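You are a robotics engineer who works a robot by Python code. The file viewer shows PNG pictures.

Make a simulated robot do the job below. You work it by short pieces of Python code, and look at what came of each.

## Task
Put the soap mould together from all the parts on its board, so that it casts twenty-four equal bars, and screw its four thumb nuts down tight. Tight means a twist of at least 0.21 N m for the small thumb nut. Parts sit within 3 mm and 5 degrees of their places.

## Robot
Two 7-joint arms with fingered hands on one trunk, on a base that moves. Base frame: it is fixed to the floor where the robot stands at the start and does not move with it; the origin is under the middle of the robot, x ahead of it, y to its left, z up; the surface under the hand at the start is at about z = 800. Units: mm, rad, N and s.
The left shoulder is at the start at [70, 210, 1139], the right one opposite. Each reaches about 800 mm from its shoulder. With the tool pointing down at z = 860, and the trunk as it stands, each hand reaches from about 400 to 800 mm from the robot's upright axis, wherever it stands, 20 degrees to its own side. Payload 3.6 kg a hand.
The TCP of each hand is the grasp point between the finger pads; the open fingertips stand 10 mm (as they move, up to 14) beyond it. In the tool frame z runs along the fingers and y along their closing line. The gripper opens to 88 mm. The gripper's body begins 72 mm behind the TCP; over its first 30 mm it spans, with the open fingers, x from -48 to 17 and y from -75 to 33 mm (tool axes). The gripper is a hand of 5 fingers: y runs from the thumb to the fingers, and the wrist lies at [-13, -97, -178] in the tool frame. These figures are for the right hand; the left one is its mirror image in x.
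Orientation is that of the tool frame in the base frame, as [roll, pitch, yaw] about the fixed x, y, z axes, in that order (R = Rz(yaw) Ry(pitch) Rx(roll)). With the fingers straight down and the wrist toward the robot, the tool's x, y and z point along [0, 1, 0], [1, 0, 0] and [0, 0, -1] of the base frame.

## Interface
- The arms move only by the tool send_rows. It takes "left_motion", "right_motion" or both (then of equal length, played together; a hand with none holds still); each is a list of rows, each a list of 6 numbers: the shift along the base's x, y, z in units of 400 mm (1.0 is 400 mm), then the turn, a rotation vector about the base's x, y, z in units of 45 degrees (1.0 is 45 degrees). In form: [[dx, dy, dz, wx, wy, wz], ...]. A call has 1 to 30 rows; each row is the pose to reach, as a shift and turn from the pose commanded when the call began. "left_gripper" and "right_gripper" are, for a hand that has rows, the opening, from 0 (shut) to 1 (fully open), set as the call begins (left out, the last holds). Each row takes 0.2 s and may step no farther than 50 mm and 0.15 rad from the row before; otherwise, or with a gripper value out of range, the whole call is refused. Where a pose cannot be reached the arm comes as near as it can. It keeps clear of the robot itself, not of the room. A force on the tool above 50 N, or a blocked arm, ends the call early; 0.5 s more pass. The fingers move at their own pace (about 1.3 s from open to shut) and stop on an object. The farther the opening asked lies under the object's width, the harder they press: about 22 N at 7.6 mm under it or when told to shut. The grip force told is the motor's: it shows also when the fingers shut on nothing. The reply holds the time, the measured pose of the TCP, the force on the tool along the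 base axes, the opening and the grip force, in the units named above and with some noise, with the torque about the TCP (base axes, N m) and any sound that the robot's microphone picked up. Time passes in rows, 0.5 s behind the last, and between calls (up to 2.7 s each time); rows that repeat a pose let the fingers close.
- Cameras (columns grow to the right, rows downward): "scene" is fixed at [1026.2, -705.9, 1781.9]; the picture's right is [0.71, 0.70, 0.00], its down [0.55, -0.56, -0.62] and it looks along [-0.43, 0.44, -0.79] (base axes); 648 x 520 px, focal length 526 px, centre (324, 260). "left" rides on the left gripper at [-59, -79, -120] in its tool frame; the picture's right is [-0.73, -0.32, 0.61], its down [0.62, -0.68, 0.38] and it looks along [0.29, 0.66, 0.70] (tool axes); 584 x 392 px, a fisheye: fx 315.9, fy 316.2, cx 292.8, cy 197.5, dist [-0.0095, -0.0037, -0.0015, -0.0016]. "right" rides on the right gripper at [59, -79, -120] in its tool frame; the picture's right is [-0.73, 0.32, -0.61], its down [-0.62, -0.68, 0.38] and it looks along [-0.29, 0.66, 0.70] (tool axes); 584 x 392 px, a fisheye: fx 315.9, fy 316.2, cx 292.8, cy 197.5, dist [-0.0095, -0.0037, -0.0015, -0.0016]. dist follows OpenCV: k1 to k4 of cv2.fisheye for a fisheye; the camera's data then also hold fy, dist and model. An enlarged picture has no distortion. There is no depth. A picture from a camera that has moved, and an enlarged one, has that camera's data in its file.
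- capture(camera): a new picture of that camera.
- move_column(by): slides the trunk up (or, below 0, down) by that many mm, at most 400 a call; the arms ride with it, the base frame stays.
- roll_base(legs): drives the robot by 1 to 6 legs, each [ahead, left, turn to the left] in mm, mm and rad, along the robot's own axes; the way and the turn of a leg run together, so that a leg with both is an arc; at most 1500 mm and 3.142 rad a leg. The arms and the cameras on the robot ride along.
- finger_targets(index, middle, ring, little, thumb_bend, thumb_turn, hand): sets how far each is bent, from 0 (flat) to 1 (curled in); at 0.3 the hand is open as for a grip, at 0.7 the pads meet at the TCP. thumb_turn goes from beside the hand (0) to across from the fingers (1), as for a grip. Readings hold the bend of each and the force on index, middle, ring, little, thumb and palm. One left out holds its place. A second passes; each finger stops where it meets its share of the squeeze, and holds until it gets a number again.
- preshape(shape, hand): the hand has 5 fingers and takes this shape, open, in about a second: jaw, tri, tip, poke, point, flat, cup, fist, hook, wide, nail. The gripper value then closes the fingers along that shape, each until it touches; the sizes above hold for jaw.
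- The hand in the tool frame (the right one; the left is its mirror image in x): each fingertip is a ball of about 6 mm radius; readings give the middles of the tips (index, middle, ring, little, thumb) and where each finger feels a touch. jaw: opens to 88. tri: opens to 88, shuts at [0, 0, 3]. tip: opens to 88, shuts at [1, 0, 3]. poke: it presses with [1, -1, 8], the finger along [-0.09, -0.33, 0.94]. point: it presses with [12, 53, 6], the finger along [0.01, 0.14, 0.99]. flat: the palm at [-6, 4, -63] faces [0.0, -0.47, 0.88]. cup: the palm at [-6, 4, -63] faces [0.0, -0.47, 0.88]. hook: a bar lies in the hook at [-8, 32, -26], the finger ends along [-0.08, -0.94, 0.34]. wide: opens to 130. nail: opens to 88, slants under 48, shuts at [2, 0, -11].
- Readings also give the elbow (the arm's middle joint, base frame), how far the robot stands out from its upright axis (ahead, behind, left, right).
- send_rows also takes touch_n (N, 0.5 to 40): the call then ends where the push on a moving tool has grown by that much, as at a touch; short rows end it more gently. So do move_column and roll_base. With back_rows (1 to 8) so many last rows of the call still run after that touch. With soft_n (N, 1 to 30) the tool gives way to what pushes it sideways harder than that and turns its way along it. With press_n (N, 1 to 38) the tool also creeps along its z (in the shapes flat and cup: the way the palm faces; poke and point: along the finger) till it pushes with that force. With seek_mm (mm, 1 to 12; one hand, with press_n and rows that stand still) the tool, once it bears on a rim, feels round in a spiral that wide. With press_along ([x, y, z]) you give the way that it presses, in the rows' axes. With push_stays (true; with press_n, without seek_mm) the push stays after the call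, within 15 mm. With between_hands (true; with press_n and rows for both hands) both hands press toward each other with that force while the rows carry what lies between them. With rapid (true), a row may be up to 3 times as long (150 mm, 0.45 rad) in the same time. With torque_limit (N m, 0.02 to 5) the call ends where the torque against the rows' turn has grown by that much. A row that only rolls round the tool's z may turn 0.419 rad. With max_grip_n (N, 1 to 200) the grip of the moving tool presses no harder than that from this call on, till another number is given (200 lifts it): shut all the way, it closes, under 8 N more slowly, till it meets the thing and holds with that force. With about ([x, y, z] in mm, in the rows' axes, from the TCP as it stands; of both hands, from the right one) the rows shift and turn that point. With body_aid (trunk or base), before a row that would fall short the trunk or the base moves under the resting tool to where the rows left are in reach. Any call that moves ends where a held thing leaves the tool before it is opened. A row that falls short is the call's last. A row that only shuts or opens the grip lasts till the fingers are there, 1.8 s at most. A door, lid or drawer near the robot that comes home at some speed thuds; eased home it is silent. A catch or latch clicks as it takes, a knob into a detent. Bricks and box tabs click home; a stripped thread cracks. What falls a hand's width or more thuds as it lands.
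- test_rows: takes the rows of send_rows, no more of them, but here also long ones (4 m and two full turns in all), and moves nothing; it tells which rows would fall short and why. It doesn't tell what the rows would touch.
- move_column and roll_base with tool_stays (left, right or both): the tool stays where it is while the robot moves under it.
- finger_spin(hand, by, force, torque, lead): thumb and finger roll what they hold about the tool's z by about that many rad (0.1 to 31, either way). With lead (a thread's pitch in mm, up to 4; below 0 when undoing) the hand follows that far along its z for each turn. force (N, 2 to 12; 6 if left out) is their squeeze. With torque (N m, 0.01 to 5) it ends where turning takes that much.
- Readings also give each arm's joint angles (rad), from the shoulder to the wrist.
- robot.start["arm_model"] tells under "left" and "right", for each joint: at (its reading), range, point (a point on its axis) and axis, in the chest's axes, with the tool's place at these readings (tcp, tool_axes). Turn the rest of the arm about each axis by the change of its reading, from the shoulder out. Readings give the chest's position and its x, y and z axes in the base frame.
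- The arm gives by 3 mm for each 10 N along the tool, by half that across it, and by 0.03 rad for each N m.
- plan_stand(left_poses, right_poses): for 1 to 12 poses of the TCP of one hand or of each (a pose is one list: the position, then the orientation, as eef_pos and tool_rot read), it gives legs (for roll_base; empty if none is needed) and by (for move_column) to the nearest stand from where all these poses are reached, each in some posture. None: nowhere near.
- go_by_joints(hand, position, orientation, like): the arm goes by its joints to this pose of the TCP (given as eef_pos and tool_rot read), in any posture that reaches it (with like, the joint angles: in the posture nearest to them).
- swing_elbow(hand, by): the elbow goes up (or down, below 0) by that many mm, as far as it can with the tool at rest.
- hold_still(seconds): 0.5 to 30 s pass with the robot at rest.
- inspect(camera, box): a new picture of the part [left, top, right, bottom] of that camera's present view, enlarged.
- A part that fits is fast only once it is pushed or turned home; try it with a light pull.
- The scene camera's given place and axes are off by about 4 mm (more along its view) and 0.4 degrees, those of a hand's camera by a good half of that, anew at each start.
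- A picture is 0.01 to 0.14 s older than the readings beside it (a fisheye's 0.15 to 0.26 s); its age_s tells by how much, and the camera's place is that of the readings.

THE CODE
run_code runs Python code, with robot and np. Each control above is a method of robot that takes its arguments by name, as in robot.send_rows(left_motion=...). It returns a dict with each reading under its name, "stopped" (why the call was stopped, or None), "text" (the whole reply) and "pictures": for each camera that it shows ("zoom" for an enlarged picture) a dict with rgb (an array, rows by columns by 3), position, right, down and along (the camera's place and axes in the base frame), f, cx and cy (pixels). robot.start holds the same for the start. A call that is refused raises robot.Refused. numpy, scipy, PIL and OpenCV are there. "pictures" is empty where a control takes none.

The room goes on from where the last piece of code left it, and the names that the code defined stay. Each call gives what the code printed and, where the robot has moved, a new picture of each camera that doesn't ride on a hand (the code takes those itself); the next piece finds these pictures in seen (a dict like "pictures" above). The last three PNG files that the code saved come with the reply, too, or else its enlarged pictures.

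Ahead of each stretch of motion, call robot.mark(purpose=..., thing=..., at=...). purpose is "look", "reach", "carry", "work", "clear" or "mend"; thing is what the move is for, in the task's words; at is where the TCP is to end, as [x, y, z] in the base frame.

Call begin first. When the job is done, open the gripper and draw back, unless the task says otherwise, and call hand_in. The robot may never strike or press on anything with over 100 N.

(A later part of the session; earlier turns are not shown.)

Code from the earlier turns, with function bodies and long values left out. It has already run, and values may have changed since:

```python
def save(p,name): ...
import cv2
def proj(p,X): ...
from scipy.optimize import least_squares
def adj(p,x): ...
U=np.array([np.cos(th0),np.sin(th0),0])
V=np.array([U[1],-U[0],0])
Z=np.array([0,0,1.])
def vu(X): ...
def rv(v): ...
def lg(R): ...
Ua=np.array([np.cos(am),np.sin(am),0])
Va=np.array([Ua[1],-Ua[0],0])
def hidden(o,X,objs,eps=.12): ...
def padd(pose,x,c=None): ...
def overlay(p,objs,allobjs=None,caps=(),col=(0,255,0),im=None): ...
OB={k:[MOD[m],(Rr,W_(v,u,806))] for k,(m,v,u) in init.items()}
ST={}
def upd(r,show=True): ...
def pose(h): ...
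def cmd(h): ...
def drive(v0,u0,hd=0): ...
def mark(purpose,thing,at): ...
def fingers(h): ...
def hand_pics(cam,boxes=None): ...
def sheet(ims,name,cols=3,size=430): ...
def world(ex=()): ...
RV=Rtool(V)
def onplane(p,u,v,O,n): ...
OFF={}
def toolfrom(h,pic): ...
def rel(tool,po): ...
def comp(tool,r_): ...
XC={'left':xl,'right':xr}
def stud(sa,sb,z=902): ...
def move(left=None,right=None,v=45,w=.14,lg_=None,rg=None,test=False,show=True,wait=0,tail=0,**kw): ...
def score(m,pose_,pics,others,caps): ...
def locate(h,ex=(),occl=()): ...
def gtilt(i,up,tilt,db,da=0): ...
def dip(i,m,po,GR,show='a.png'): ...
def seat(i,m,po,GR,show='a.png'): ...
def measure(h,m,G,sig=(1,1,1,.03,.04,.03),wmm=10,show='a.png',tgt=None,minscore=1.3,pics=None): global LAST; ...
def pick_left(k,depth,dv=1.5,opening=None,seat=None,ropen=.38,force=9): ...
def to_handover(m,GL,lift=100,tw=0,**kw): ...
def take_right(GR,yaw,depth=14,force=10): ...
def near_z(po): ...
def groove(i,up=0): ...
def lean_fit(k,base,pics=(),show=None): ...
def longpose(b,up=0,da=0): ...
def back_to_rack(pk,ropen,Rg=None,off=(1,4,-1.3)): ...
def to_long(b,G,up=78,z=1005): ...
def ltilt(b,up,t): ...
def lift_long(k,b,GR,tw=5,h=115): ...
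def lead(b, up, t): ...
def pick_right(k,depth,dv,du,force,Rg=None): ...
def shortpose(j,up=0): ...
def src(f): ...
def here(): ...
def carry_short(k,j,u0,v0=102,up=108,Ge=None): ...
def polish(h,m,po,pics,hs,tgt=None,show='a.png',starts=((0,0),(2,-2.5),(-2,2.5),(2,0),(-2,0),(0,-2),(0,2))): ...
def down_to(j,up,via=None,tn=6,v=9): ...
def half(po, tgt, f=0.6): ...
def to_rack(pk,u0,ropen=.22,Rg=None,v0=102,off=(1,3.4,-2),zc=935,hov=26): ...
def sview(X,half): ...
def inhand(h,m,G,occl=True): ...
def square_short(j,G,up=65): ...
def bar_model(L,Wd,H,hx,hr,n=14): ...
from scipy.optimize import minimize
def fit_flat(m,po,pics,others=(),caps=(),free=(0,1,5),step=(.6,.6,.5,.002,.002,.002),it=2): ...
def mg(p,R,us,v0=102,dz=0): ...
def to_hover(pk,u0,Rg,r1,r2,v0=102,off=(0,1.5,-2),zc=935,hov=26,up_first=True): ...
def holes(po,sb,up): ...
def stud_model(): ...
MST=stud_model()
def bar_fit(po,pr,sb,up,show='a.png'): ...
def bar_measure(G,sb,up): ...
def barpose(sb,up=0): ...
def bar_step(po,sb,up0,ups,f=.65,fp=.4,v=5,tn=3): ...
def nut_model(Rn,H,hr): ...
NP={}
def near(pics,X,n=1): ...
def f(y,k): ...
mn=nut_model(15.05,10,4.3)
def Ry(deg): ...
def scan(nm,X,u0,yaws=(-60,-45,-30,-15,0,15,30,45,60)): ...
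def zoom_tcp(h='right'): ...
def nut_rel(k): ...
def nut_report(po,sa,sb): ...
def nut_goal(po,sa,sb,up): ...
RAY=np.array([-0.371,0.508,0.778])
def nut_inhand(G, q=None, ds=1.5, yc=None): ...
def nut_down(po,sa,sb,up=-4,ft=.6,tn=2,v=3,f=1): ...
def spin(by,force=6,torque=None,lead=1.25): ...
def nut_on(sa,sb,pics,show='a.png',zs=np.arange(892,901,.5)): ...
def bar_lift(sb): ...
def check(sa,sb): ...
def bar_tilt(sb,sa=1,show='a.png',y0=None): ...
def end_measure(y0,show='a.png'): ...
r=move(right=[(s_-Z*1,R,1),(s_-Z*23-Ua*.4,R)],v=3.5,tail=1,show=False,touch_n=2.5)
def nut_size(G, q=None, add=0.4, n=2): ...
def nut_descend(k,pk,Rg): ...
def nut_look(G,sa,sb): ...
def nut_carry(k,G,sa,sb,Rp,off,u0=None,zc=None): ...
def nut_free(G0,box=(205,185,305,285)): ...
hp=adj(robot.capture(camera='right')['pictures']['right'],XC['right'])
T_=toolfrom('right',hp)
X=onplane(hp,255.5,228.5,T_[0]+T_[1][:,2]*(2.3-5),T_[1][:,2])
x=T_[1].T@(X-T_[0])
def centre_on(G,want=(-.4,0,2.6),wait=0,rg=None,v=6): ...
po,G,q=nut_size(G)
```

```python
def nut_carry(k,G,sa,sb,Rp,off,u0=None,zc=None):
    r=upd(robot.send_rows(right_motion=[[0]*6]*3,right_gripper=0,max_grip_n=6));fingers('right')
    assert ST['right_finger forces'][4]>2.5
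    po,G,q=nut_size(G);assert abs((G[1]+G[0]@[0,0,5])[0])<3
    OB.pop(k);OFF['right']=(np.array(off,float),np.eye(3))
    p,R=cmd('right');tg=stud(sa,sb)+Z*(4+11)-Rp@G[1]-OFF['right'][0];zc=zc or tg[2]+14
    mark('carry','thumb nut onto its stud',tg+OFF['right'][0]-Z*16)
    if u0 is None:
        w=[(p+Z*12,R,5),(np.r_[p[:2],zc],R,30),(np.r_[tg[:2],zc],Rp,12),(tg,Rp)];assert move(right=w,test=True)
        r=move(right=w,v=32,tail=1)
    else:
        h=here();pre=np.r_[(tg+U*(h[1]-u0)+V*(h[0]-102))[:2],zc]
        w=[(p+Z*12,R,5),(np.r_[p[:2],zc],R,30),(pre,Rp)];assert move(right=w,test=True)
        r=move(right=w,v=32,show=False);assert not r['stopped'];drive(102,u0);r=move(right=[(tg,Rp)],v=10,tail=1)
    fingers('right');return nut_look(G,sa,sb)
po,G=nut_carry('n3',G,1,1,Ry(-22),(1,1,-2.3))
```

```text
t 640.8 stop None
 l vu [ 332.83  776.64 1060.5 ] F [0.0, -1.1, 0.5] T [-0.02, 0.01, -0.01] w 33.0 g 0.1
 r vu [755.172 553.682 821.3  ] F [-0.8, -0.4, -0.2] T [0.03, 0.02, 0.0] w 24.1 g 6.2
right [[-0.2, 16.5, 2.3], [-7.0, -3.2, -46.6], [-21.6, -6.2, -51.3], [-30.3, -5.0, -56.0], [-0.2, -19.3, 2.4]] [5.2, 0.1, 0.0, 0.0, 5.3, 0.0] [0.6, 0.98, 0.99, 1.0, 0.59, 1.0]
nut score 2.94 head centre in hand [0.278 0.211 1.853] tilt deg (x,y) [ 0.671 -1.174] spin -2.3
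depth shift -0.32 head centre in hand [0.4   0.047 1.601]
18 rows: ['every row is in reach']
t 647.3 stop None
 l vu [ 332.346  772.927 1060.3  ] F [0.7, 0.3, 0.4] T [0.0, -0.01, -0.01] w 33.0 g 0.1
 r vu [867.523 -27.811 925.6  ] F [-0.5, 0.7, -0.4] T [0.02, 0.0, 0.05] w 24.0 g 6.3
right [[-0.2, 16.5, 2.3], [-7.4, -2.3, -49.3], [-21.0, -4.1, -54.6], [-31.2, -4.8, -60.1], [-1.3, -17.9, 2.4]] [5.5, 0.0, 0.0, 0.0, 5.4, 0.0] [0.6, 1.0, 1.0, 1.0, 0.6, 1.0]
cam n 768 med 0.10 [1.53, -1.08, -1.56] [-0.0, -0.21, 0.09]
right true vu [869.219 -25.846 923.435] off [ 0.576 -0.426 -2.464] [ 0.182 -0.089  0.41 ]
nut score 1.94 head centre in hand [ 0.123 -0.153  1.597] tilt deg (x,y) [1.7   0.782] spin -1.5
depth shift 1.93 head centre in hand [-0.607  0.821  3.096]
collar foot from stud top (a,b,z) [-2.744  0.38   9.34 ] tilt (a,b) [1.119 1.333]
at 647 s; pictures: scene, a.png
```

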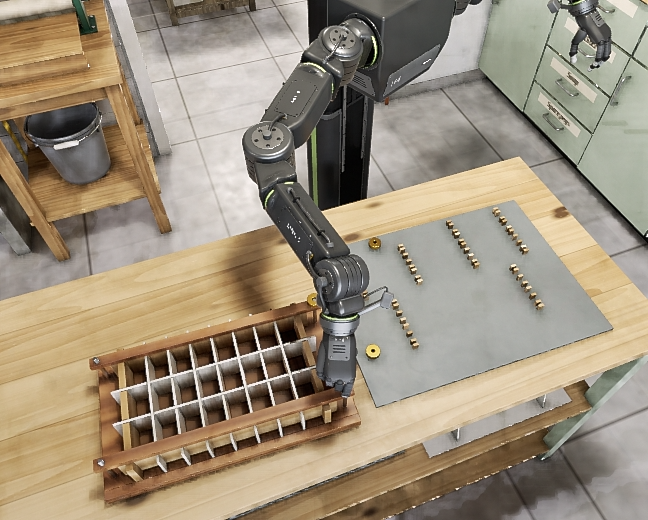

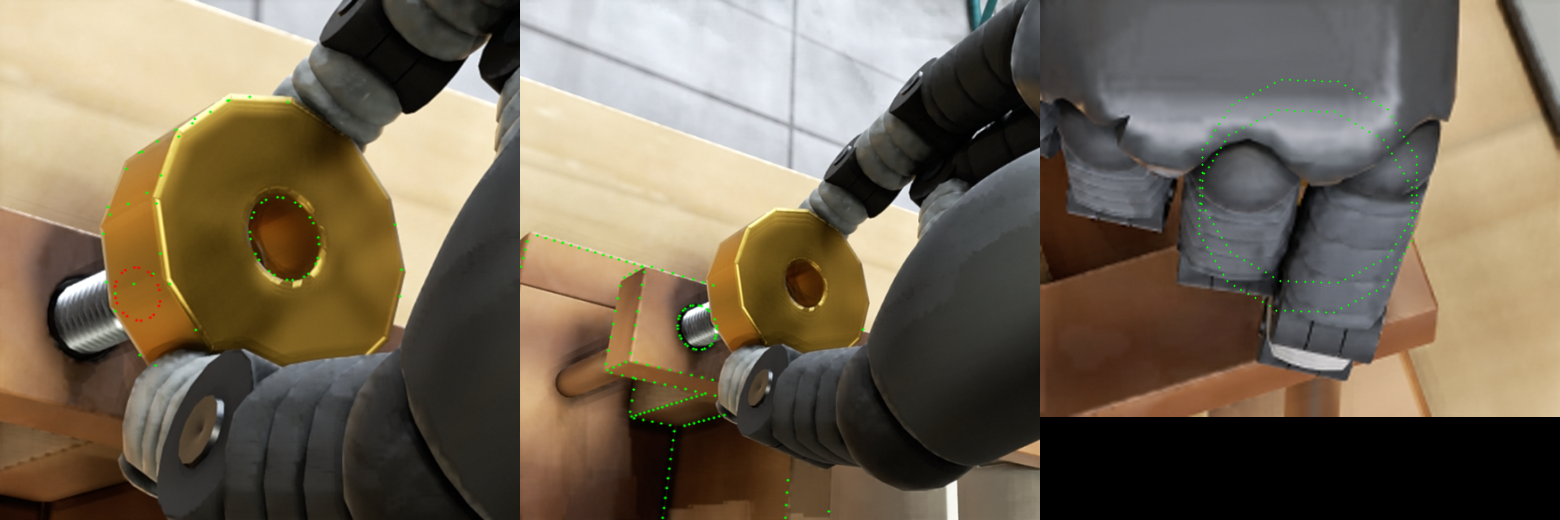

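```python
def nut_look(G,sa,sb):
    TR,pr=locate('right',occl=[(mn,comp((pose('right')[0]+OFF['right'][0],pose('right')[1]),G))]);po,G,q=nut_inhand(G);nut_report(po,sa,sb)
    st=[(MST,(np.eye(3),stud(sa,sb)))];wq=adj(hand_pics('right',[[190,150,370,330]])[0],XC['right'])
    qs=sview(po[1],9);im=qs['rgb'].copy();X=np.vstack([np.linspace(e[0],e[1],8) for e in mn['E'] if abs(e[0][2]-e[1][2])<1 and np.hypot(*e[0][:2])>10])
    for c in proj(qs,X@po[0].T+po[1]): cv2.circle(im,(int(round(c[0])),int(round(c[1]))),1,(0,255,0),-1)
    sheet([overlay(q,st,None,(),(255,0,0),im=overlay(q,[(mn,po)],None,'auto')),overlay(wq,world(),world()+[(mn,po)],'auto'),im],'a.png',3,520)
    return po,G
G=(G[0],G[1]-RAY*1.8)
po,G=nut_look(G,1,1)
r=nut_down(po,1,1,up=-8,ft=.4,tn=2.5,v=2.5,f=.85)
po,G=nut_look(G,1,1)
```

```text
cam n 763 med 0.10 [1.52, -1.11, -1.52] [0.01, -0.21, 0.09]
right true vu [869.222 -25.849 923.464] off [ 0.578 -0.43  -2.435] [ 0.194 -0.095  0.409]
nut score 2.00 head centre in hand [ 0.061 -0.125  1.716] tilt deg (x,y) [2.14  1.262] spin -1.0
collar foot from stud top (a,b,z) [-1.832 -0.366 10.756] tilt (a,b) [1.351 1.936]
stopped in row 11 (right hand): the force on the tool changed by as much as was asked; the commanded pose now lies on the row's line, as far along as the tool got [-2.4, -0.2, -0.1] [-0.03, -0.01, -0.02] [868.321 -24.723 909.5  ]
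right [[-0.2, 16.5, 2.3], [-7.4, -2.3, -49.3], [-21.7, -3.1, -54.7], [-31.2, -4.8, -60.1], [0.5, -18.5, 2.5]] [5.1, 0.1, 0.0, 0.0, 5.5, 0.0] [0.6, 1.0, 1.0, 1.0, 0.58, 1.0]
cam n 556 med 0.07 [0.09, 1.03, -2.31] [0.02, -0.26, 0.19]
right true vu [869.222 -23.789 907.698] off [ 1.225  0.43  -1.802] [ 0.031 -0.268  0.197]
nut score 2.16 head centre in hand [-0.556 -0.341  1.556] tilt deg (x,y) [2.087 1.951] spin -1.8
collar foot from stud top (a,b,z) [-0.124 -0.717 -4.87 ] tilt (a,b) [0.478 1.445]
at 650 s; pictures: scene, a.png
```

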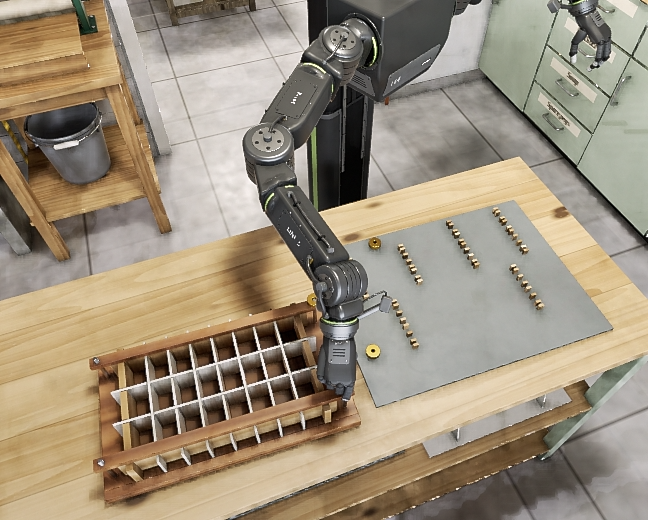

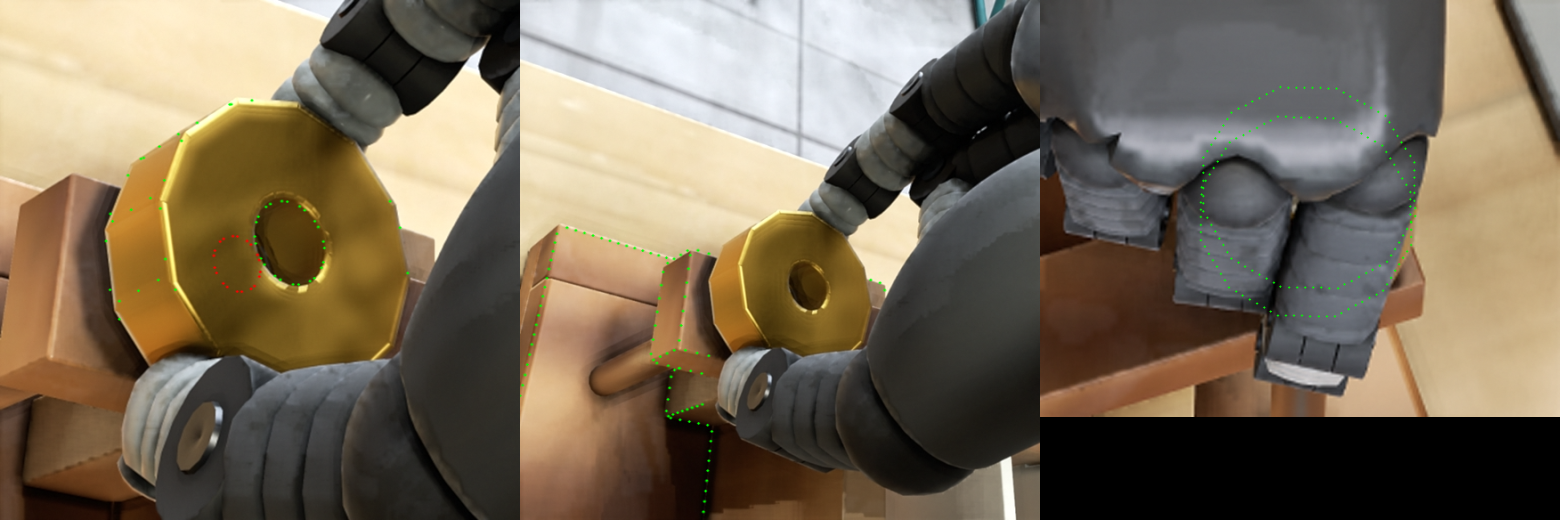

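```python
mark('work','thumb nut screwed down',stud(1,1,904))
r=spin(16,6,.08)
print(np.degrees(lg(pose('right')[1]@RV.T)))
pn=check(1,1);bar_lift(1)
```

```text
['time_s: 697.7', 'fingers rolled: 15.952', 'strokes: 24']
dt 47.7 dz -2.1 [-0.3, 0.1, 0.2] [0.01, 0.01, 0.0] 32.1 [868.412 -25.573 907.4  ]
right [[3.5, 20.3, 3.2], [-6.8, -1.8, -42.5], [-21.9, -4.2, -50.1], [-30.7, -6.2, -54.9], [-3.8, -22.3, 2.6]] [0.1, 0.1, 0.0, 0.0, 0.0, 0.0] [0.56, 0.96, 0.98, 0.99, 0.56, 1.0]
[  0.359  -1.046 -21.718]
cam n 555 med 0.07 [0.48, 0.04, -0.88] [-0.02, -0.13, 0.15]
right true vu [869.309 -23.486 904.522] off [ 1.738  1.462 -2.878] [ 0.039 -0.283  0.19 ]
nut on stud (1, 1) collar foot z 893.28 angle 28.5 score 1.79
head centre in hand [-0.668  0.124  2.232]
bar 1 left/right end (score,dz,da,db) [[1.65, 2.5, 0.0, 0.0], [1.63, 2.0, 0.7, 0.7]]
at 698 s; pictures: scene, a.png
```

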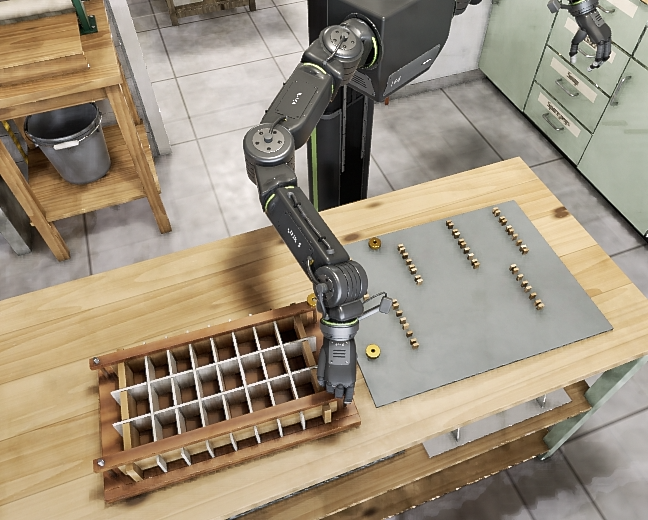

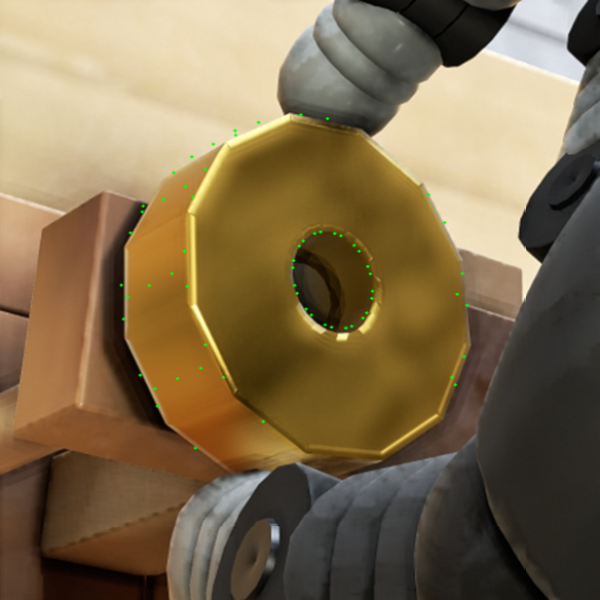

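```python
OB['nFL']=[mn,pn]
pk=NP['n2'][1]+Z*7.7;Rg=Ry(2.0)
mark('reach','thumb nut',pk)
TR,pr=to_hover(pk,None,Rg,.46,None,off=(1,1.5,-2.3),zc=938,hov=28)
q=zoom_tcp();po,G,q=nut_inhand(rel(TR,OB['n2'][1]),adj(hand_pics('right',[[205,185,305,285]])[0],XC['right']))
sheet([overlay(q,[(mn,po)],None,'auto')],'a.png',1,600)
```

```text
[8, 8, 8, 8, 11, 16, 20, 20, 21, 25, 34, 49, 60, 65, 55, 47, 36, 26]
7 rows: ['every row is in reach']
t 700.4 stop None
 l vu [ 332.122  773.151 1060.3  ] F [0.6, 1.2, -0.8] T [0.01, 0.01, 0.0] w 33.0 g 0.0
 r vu [779.254  69.848 847.3  ] F [-0.5, 0.5, -0.2] T [0.01, -0.01, -0.01] w 40.7 g 0.0
right [[0.4, 26.9, 3.0], [-6.7, -2.4, -39.4], [-20.5, -5.5, -46.7], [-30.8, -6.3, -52.2], [-0.5, -27.7, 1.6]] [0.1, 0.1, 0.0, 0.0, 0.1, 0.1] [0.51, 0.93, 0.95, 0.96, 0.51, 1.0]
cam n 158 med 0.09 [0.46, 0.62, -0.82] [0.16, 0.28, 0.49]
right true vu [778.098  71.466 845.151] off [ 1.398  2.191 -3.049] [0.447 0.315 0.398]
nut score 2.70 head centre in hand [-0.895  0.212 29.94 ] tilt deg (x,y) [ 0.052 -0.04 ] spin 2.0
at 700 s; pictures: scene, a.png
```

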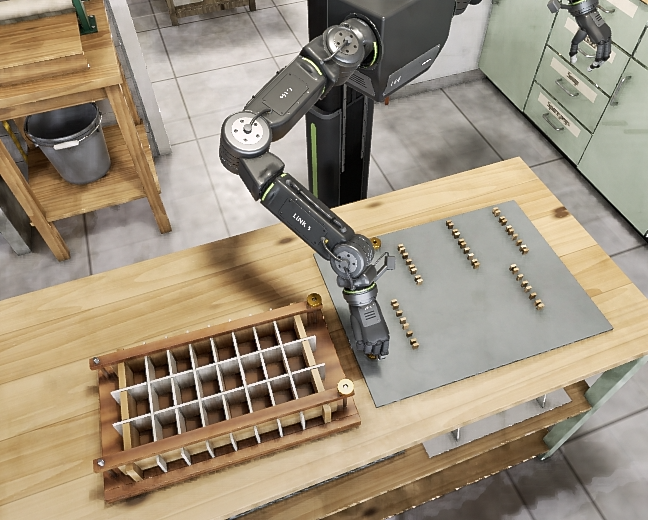

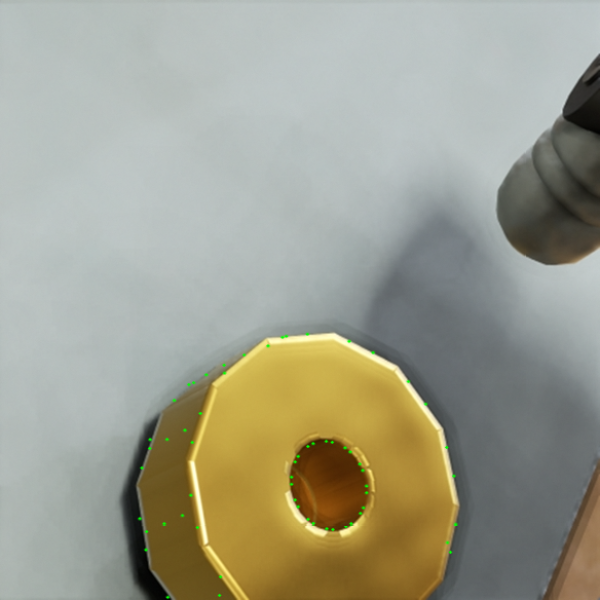

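```python
G=centre_on(G,want=(-.3,0,2.6),v=7)
po,G,q=nut_size(G);sheet([overlay(q,[(mn,po)],None,'auto')],'a.png',1,600);print(vu(pose('right')[0]))
```

```text
None [0.2, -0.1, 0.0]
right [[0.4, 26.9, 3.0], [-6.7, -2.4, -39.4], [-20.5, -5.5, -46.7], [-30.8, -6.3, -52.2], [-0.5, -27.7, 1.6]] [0.0, 0.2, 0.0, 0.1, 0.0, 0.1] [0.51, 0.93, 0.95, 0.96, 0.51, 1.0]
nut score 2.39 head centre in hand [-0.915  0.173  2.189] tilt deg (x,y) [ 0.225 -0.595] spin 8.5
depth shift -0.29 head centre in hand [-0.804  0.027  1.963]
[778.     70.561 818.6  ]
at 702 s; pictures: scene, a.png
```

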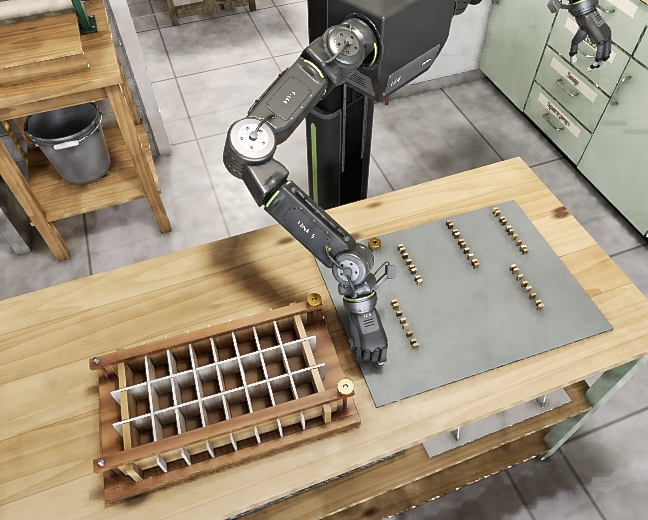

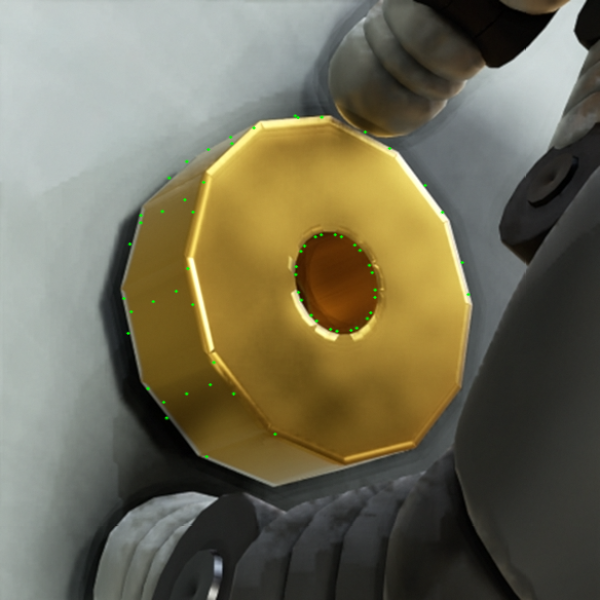

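```python
po,G=nut_carry('n2',G,-1,1,Ry(-22),(0,-.5,-2.3),u0=-125,zc=944)
```

```text
t 704.2 stop None
 l vu [ 332.211  773.195 1060.3  ] F [-0.3, 0.3, -0.7] T [0.01, 0.0, 0.01] w 33.0 g 0.0
 r vu [778.135  70.293 818.6  ] F [-0.2, 0.1, -0.3] T [-0.01, 0.02, -0.02] w 26.8 g 2.9
right [[0.6, 17.8, 2.3], [-7.8, -2.7, -45.7], [-20.9, -5.1, -52.4], [-30.2, -5.7, -57.2], [0.1, -20.8, 2.6]] [2.2, 0.0, 0.0, 0.1, 2.5, 0.2] [0.59, 0.98, 0.99, 1.0, 0.58, 1.0]
Traceback (most recent call last):
  File "code186", line 2, in <module>
    po,G=nut_carry('n2',G,-1,1,Ry(-22),(0,-.5,-2.3),u0=-125,zc=944)
         ~~~~~~~~~^^^^^^^^^^^^^^^^^^^^^^^^^^^^^^^^^^^^^^^^^^^^^^^^^
  File "code181", line 4, in nut_carry
    assert ST['right_finger forces'][4]>2.5
           ^^^^^^^^^^^^^^^^^^^^^^^^^^^^^^^^
AssertionError
at 704 s; pictures: scene
```

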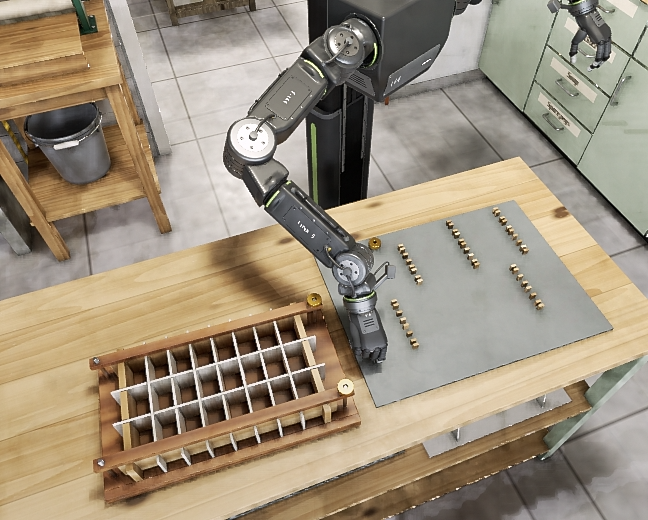

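```python
def nut_go(k,G,sa,sb,Rp,off,u0=None,zc=None,wait=1):
    po,G,q=nut_size(G);assert abs((G[1]+G[0]@[0,0,5])[0])<3
    OFF['right']=(np.array(off,float),np.eye(3))
    p,R=cmd('right');tg=stud(sa,sb)+Z*(4+11)-Rp@G[1]-OFF['right'][0];zc=zc or tg[2]+14
    mark('carry','thumb nut onto its stud',tg+OFF['right'][0]-Z*16)
    if u0 is None:
        w=[(p+Z*12,R,5),(np.r_[p[:2],zc],R,30),(np.r_[tg[:2],zc],Rp,12),(tg,Rp)];assert move(right=w,test=True);OB.pop(k)
        r=move(right=w,v=32,tail=1,wait=wait)
    else:
        h=here();pre=np.r_[(tg+U*(h[1]-u0)+V*(h[0]-102))[:2],zc]
        w=[(p+Z*12,R,5),(np.r_[p[:2],zc],R,30),(pre,Rp)];assert move(right=w,test=True);OB.pop(k)
        r=move(right=w,v=32,show=False,wait=wait);assert not r['stopped'];fingers('right');drive(102,u0);r=move(right=[(tg,Rp)],v=10,tail=1)
    fingers('right');return nut_look(G,sa,sb)
po,G=nut_go('n2',G,-1,1,Ry(-22),(0,-.5,-2.3),u0=-125,zc=944)
```

```text
nut score 2.65 head centre in hand [-0.392  0.067  2.141] tilt deg (x,y) [ 0.098 -0.715] spin 6.1
depth shift -0.06 head centre in hand [-0.368  0.036  2.093]
8 rows: ['every row is in reach']
right [[0.3, 17.8, 3.0], [-7.1, -2.7, -47.1], [-21.1, -4.5, -52.7], [-29.7, -4.8, -57.7], [-0.9, -20.0, 3.2]] [2.5, 0.0, 0.1, 0.1, 2.6, 0.0] [0.59, 0.99, 1.0, 1.0, 0.59, 1.0]
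t 710.1 stop None
 l vu [ 334.624  321.111 1062.   ] F [-0.5, -0.8, 0.4] T [0.0, -0.05, 0.03] w 33.0 g 0.1
 r vu [ 862.009 -454.331  944.9  ] F [-0.3, 0.0, -0.7] T [0.01, 0.03, 0.01] w 25.8 g 3.5
[34.1, -159.3, 0.0] [ 102.017 -127.011    0.   ]
t 711.4 stop None
 l vu [ 332.565  321.867 1060.4  ] F [0.7, 0.0, -0.1] T [0.03, 0.01, -0.01] w 33.0 g 0.2
 r vu [ 860.34  -447.448  926.3  ] F [0.4, -0.2, -1.0] T [0.01, 0.04, 0.01] w 25.8 g 3.0
right [[0.3, 17.8, 3.0], [-6.9, -3.4, -45.5], [-21.1, -5.6, -51.1], [-31.3, -6.4, -56.1], [0.2, -20.5, 2.2]] [2.7, 0.0, 0.1, 0.0, 2.7, 0.0] [0.59, 0.97, 0.99, 1.0, 0.59, 1.0]
cam n 1716 med 0.10 [-0.96, 0.15, -1.35] [-0.35, -0.1, 0.04]
right true vu [ 860.572 -448.094  925.183] off [ 0.77   0.397 -1.209] [-0.479 -0.055  0.222]
nut score 2.41 head centre in hand [-0.528 -0.078  2.088] tilt deg (x,y) [2.54  1.117] spin 5.4
collar foot from stud top (a,b,z) [ 0.684 -0.207 12.108] tilt (a,b) [2.381 1.665]
at 711 s; pictures: scene, a.png
```

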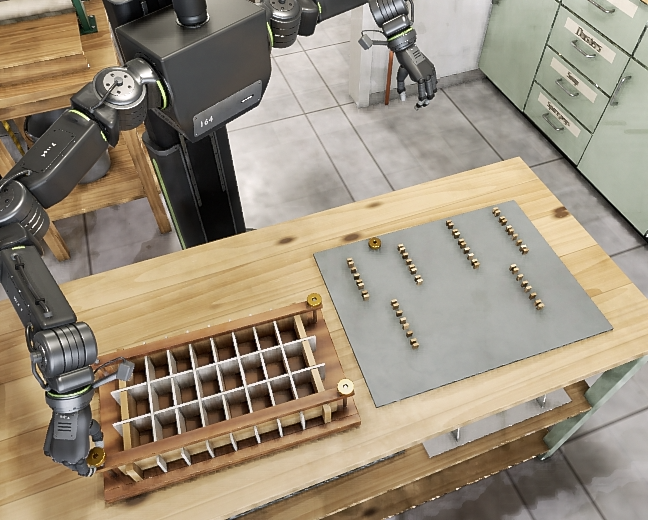

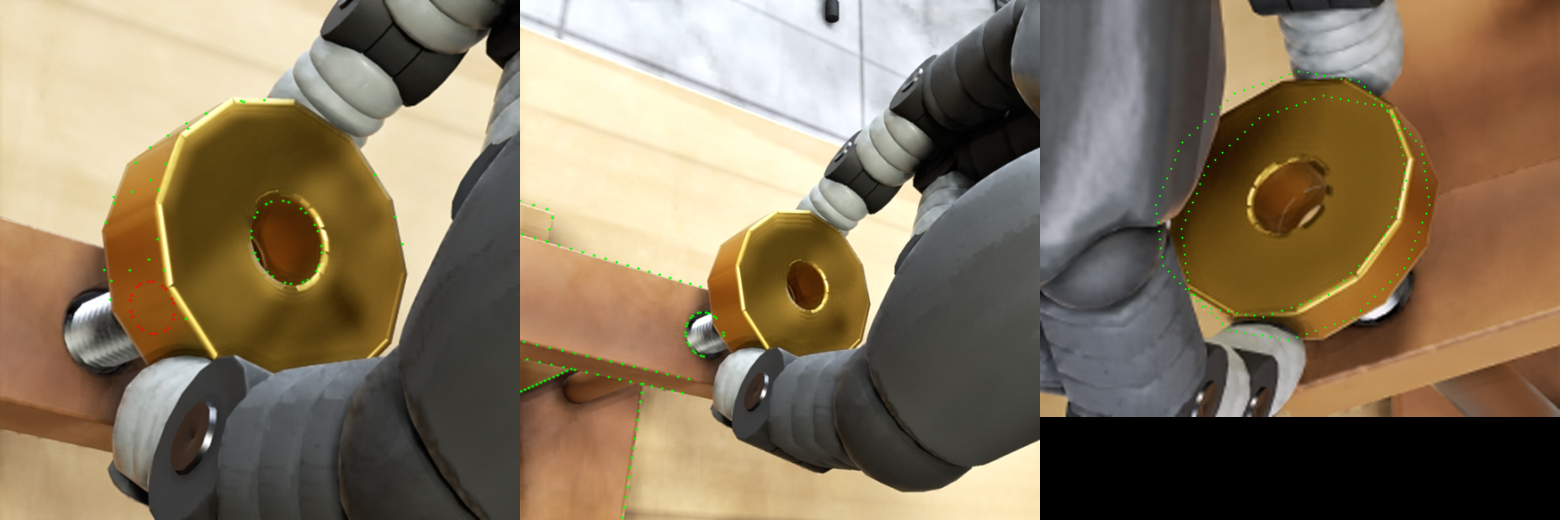

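```python
def nut_two(po,show='a.png'):
    qh=zoom_tcp();qs=sview(po[1]+Z*5,9);c=po[1]+po[0]@[0,0,5]
    sc=np.array([.5,.5,.5,.04,.04,.05]);mk=lambda y:padd(po,y*sc,c);f=lambda y:-(score(mn,mk(y),[qh],(),'auto')+score(mn,mk(y),[qs],(),()))
    best=None;Rt=pose('right')[1]
    for tl in (0,2,-2,4):
        for sp in (0,2.5):
            y=np.r_[0,0,0,Rt[:2,1]*tl,sp]
            for _ in range(2):
                r=minimize(f,y,method='Nelder-Mead',options=dict(initial_simplex=np.vstack([y,y+np.eye(6)]),xatol=.03,fatol=5e-4,maxfev=400));y=r.x
            if best is None or r.fun<best[0]: best=(r.fun,y)
    p2=mk(best[1]);G=rel(toolfrom('right',qh),p2);print('score %.2f'%-best[0],'head centre in hand',G[1]+G[0]@[0,0,5],'tilt',np.degrees(G[0][:2,2]))
    ims=[]
    for q in (qh,qs):
        im=q['rgb'].copy();X=np.vstack([np.linspace(e[0],e[1],8) for e in mn['E']])@p2[0].T+p2[1];vis=~hidden(q['position'],X,[(mn,p2)],.3)
        for c_ in proj(q,X[vis]): cv2.circle(im,(int(round(c_[0])),int(round(c_[1]))),1,(0,255,0),-1)
        ims.append(im)
    sheet(ims,show,2,700);return p2,G
po,G=nut_two(po);nut_report(po,-1,1)
```

```text
score 3.59 head centre in hand [-0.443 -0.     2.149] tilt [1.715 0.921]
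collar foot from stud top (a,b,z) [ 0.847 -0.03  12.041] tilt (a,b) [1.678 1.191]
at 711 s; pictures: a.png
```

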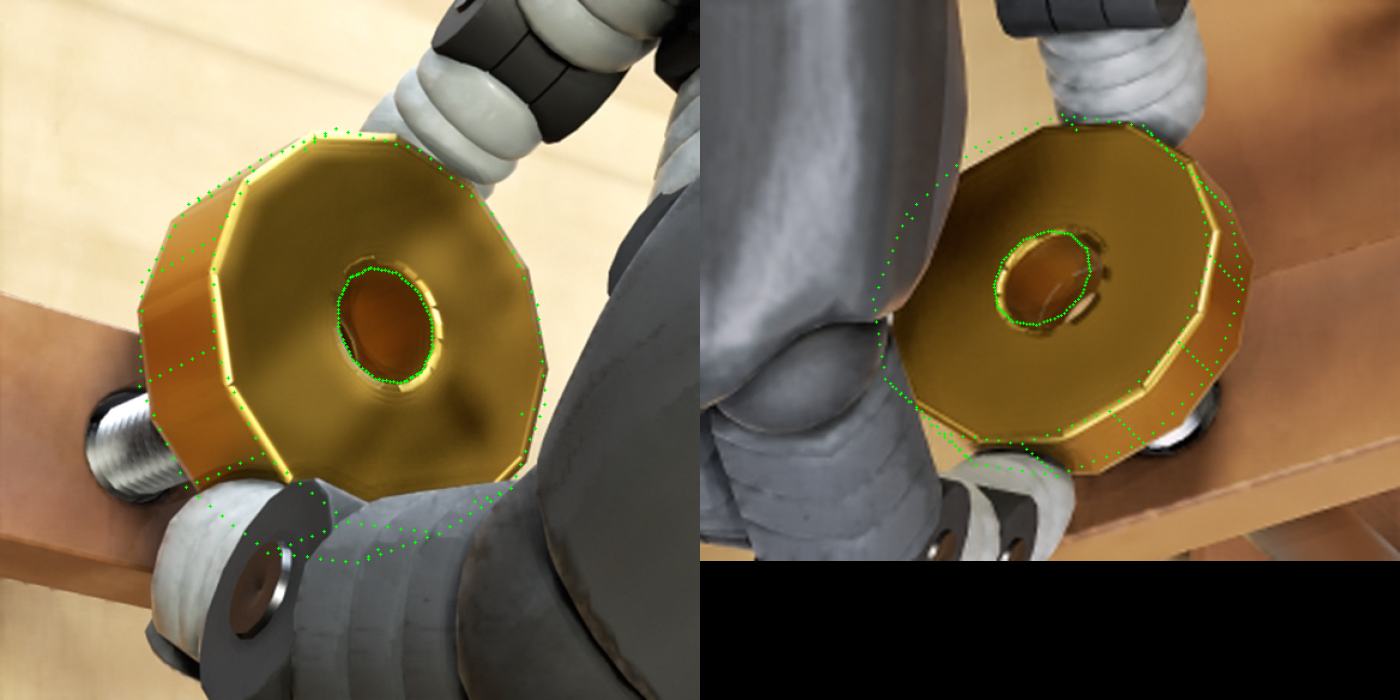

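```python
qh=zoom_tcp();qs=sview(po[1]+Z*5,9)
q_s=qs;
ht=np.array([(316,137),(243,181),(213,268),(229,382),(528,458),(547,370),(527,268),(396,137)])*584/700;hb=np.array([(175,217),(140,313)])*584/700
st_=(np.array([(1130,124),(1191,162),(1217,232),(1203,312),(1146,388),(1063,437),(978,437),(916,403),(1062,125)])-[700,0])*648/700;sb_=(np.array([(1253,262),(1238,346),(1100,470)])-[700,0])*648/700
A=np.radians(15+30*np.arange(12));Vt=np.c_[15*np.cos(A),15*np.sin(A),np.full(12,10.)];Vb=Vt*[1,1,0];c=po[1]+po[0]@[0,0,5]
def res_(x):
    p2=padd(po,x[:6],c);out=[]
    for q,pts,Vv,sh in ((qh,ht,Vt,0),(qh,hb,Vb,0),(qs,st_,Vt,x[6:8]),(qs,sb_,Vb,x[6:8])):
        uv=proj(q,Vv@p2[0].T+p2[1])+sh;d=pts[:,None]-uv[None];i=np.linalg.norm(d,axis=2).argmin(1);out.append(d[np.arange(len(pts)),i].ravel())
    return np.r_[np.concatenate(out),x[6:8]*.3]
best=min((least_squares(res_,np.r_[0,0,0,0,0,a_,0,0],x_scale=[1,1,1,.03,.03,.03,5,5]) for a_ in (-.2,-.1,0,.1,.2)),key=lambda s:s.cost)
p2=padd(po,best.x[:6],c);print(best.x,np.sqrt(2*best.cost/len(best.fun)));nut_report(p2,-1,1);G2=rel(toolfrom('right',qh),p2);print(G2[1]+G2[0]@[0,0,5],np.degrees(G2[0][:2,2]),(np.degrees(np.arctan2(G2[0][1,0],G2[0][0,0]))+15)%30-15)
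ims=[]
for q in (qh,qs):
    im=q['rgb'].copy()
    for c_ in proj(q,np.vstack([Vt,Vb])@p2[0].T+p2[1]): cv2.circle(im,(int(round(c_[0])),int(round(c_[1]))),2,(0,255,0),-1)
    ims.append(im)
sheet(ims,'a.png',2,700)
```

```text
[ 0.209 -0.593 -0.358  0.    -0.025  0.176 15.721 -4.893] 3.1546855826044573
collar foot from stud top (a,b,z) [ 0.517  0.669 11.679] tilt (a,b) [ 1.062 -0.308]
[-0.678  0.58   2.513] [ 0.611 -0.266] -6.174250098804762
at 711 s; pictures: a.png
```

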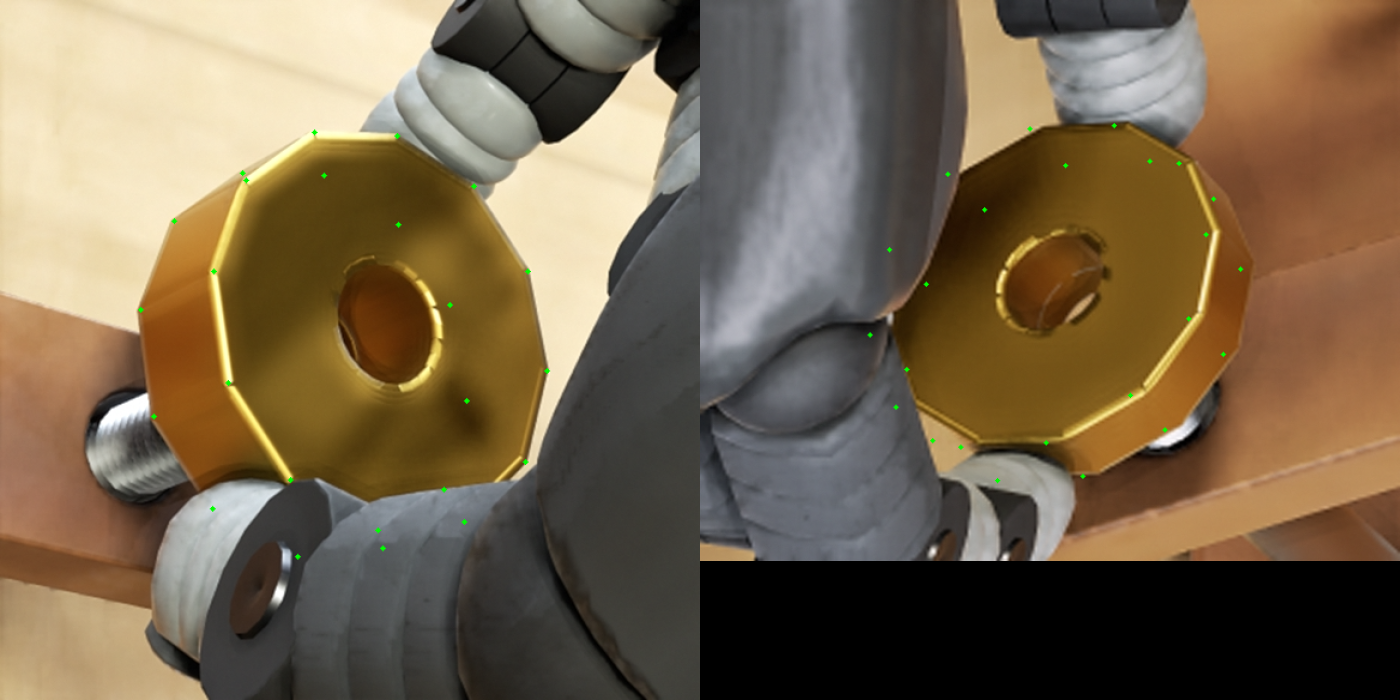

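```python
G=G2;po=(p2[0],p2[1]+Ua*.8-Va*.2)
r=nut_down(po,-1,1,up=-7.5,ft=.3,tn=2.2,v=2.5,f=.85)
po,G=nut_look(G,-1,1)
```

```text
stopped in row 11 (right hand): the force on the tool changed by as much as was asked; the commanded pose now lies on the row's line, as far along as the tool got [-0.1, -1.6, -0.1] [-0.03, 0.01, -0.01] [ 858.599 -448.883  909.6  ]
right [[-0.6, 18.6, 2.3], [-6.9, -3.4, -45.5], [-21.1, -5.6, -51.1], [-31.3, -6.4, -56.1], [0.0, -18.9, 2.2]] [3.0, 0.0, 0.1, 0.1, 2.8, 0.0] [0.58, 0.97, 0.99, 1.0, 0.59, 1.0]
cam n 1424 med 0.12 [0.39, -0.96, -2.81] [-0.36, -0.04, -0.0]
right true vu [ 859.605 -448.906  907.069] off [ 0.888 -0.473 -2.531] [-0.171 -0.068  0.071]
nut score 2.32 head centre in hand [-1.442  1.067  1.822] tilt deg (x,y) [ 1.82  -0.003] spin -0.4
collar foot from stud top (a,b,z) [-1.278 -0.187 -5.748] tilt (a,b) [1.662 0.278]
at 714 s; pictures: scene, a.png
```

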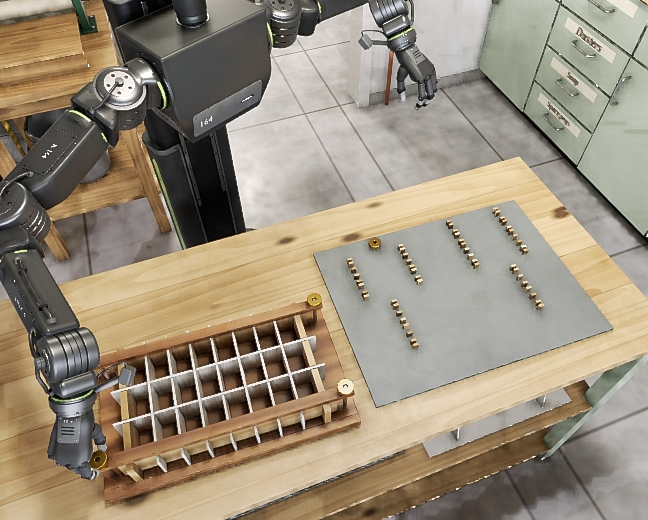

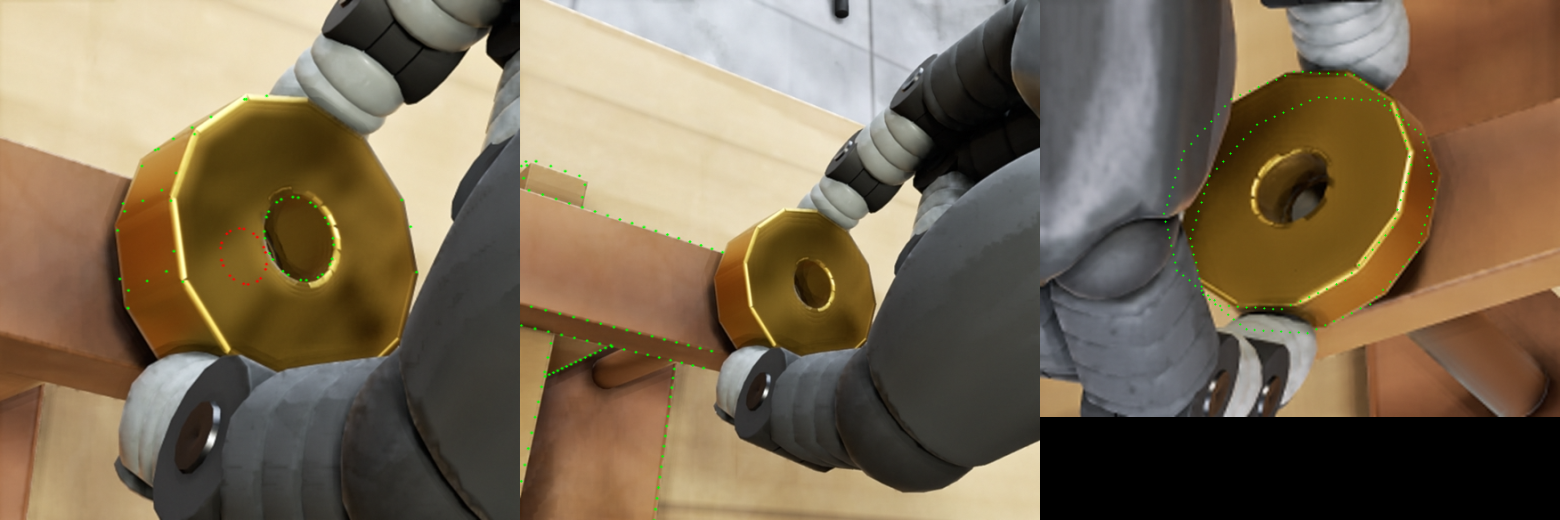

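```python
mark('work','thumb nut screwed down',stud(-1,1,903))
r=spin(19.5,6,.3)
print(np.degrees(lg(pose('right')[1]@RV.T)))
pn=check(-1,1);pn=nut_on(-1,1,[sview(stud(-1,1,900),9)],show='b.png');bar_lift(1)
```

```text
['time_s: 773.4', 'fingers rolled: 19.513', 'strokes: 30']
dt 59.3 dz -4.1 [0.0, 0.3, -0.9] [0.0, -0.02, -0.01] 25.4 [ 858.375 -449.107  905.5  ]
right [[9.2, 20.9, 4.3], [-6.8, -2.0, -39.4], [-21.0, -4.5, -45.3], [-31.0, -6.3, -52.6], [-9.7, -20.8, 3.5]] [0.1, 0.1, 0.1, 0.1, 0.0, 0.1] [0.56, 0.92, 0.94, 0.96, 0.65, 1.0]
[  0.091  -0.259 -21.886]
cam n 1415 med 0.10 [0.84, -1.08, -2.7] [-0.39, -0.1, 0.01]
right true vu [ 860.04  -448.726  903.793] off [ 1.658 -0.408 -1.707] [-0.178 -0.126  0.066]
nut on stud (-1, 1) collar foot z 892.62 angle 11.4 score 1.56
head centre in hand [-0.771  0.503  2.17 ]
nut on stud (-1, 1) collar foot z 891.94 angle 8.0 score 1.41
bar 1 left/right end (score,dz,da,db) [[1.03, 0.5, 0.7, -0.7], [0.98, 0.5, 0.7, 0.0]]
at 774 s; pictures: scene, a.png, b.png
```

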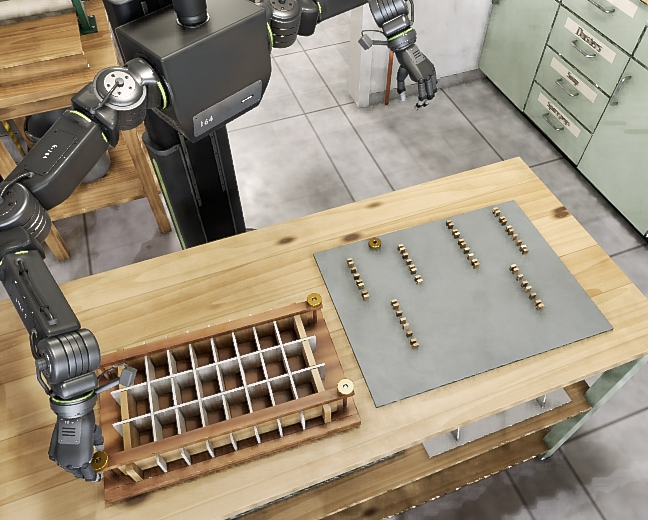

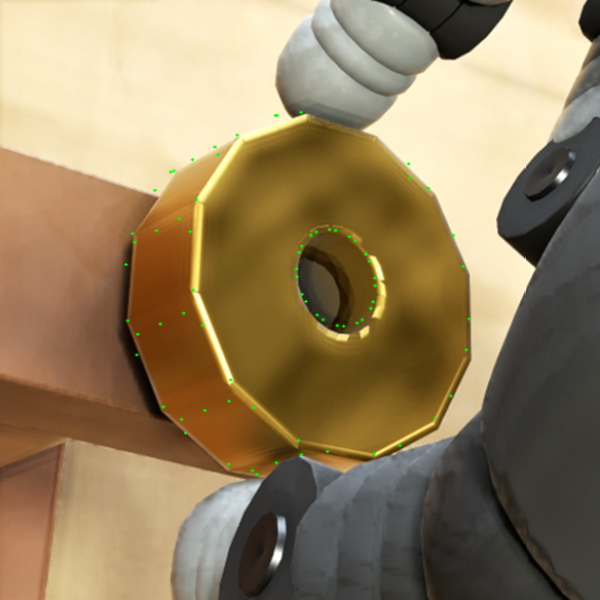

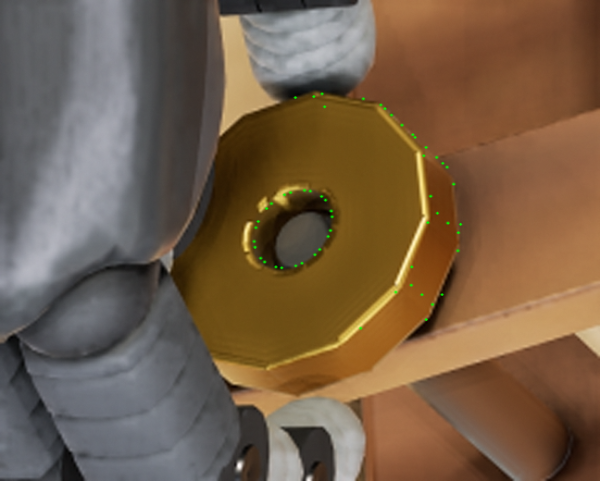

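```python
r=spin(9,10,.3)
print(np.degrees(lg(pose('right')[1]@RV.T)),ST['right_joint angles'])
pn=check(-1,1);pn=nut_on(-1,1,[sview(stud(-1,1,900),9)],show=None);bar_lift(1)
sheet([sview(stud(-1,1,895),25)['rgb'],sview(stud(1,1,895),25)['rgb']],'b.png',2,648)
```

```text
['time_s: 839.3', 'fingers rolled: 7.871', 'strokes: 11']
dt 65.9 dz -2.0 [0.4, 0.0, 0.0] [0.01, 0.01, 0.0] 50.6 [ 852.023 -448.271  903.5  ]
right [[-1.0, 31.4, 2.8], [-7.7, -2.5, -40.3], [-21.2, -5.4, -46.9], [-31.0, -7.6, -52.7], [-1.0, -33.3, 1.9]] [0.0, 0.0, 0.0, 0.0, 0.0, 0.0] [0.46, 0.93, 0.95, 0.96, 0.48, 1.0]
[  0.47   -0.208 -42.74 ] [0.899, 1.19, -0.852, 1.197, 0.728, -1.299, 1.223]
cam n 1348 med 0.11 [-0.17, -1.8, -4.07] [-0.39, -0.35, 0.14]
right true vu [ 851.865 -448.924  900.092] off [-0.435 -0.513 -3.408] [-0.403 -0.543  0.043]
nut on stud (-1, 1) collar foot z 891.75 angle 18.9 score 0.91
head centre in hand [ 5.169  6.633 -0.541]
nut on stud (-1, 1) collar foot z 891.50 angle 11.1 score 1.60
bar 1 left/right end (score,dz,da,db) [[1.07, 2.0, 0.7, -0.7], [1.01, 0.5, 0.7, 0.7]]
at 839 s; pictures: scene, a.png, b.png
```

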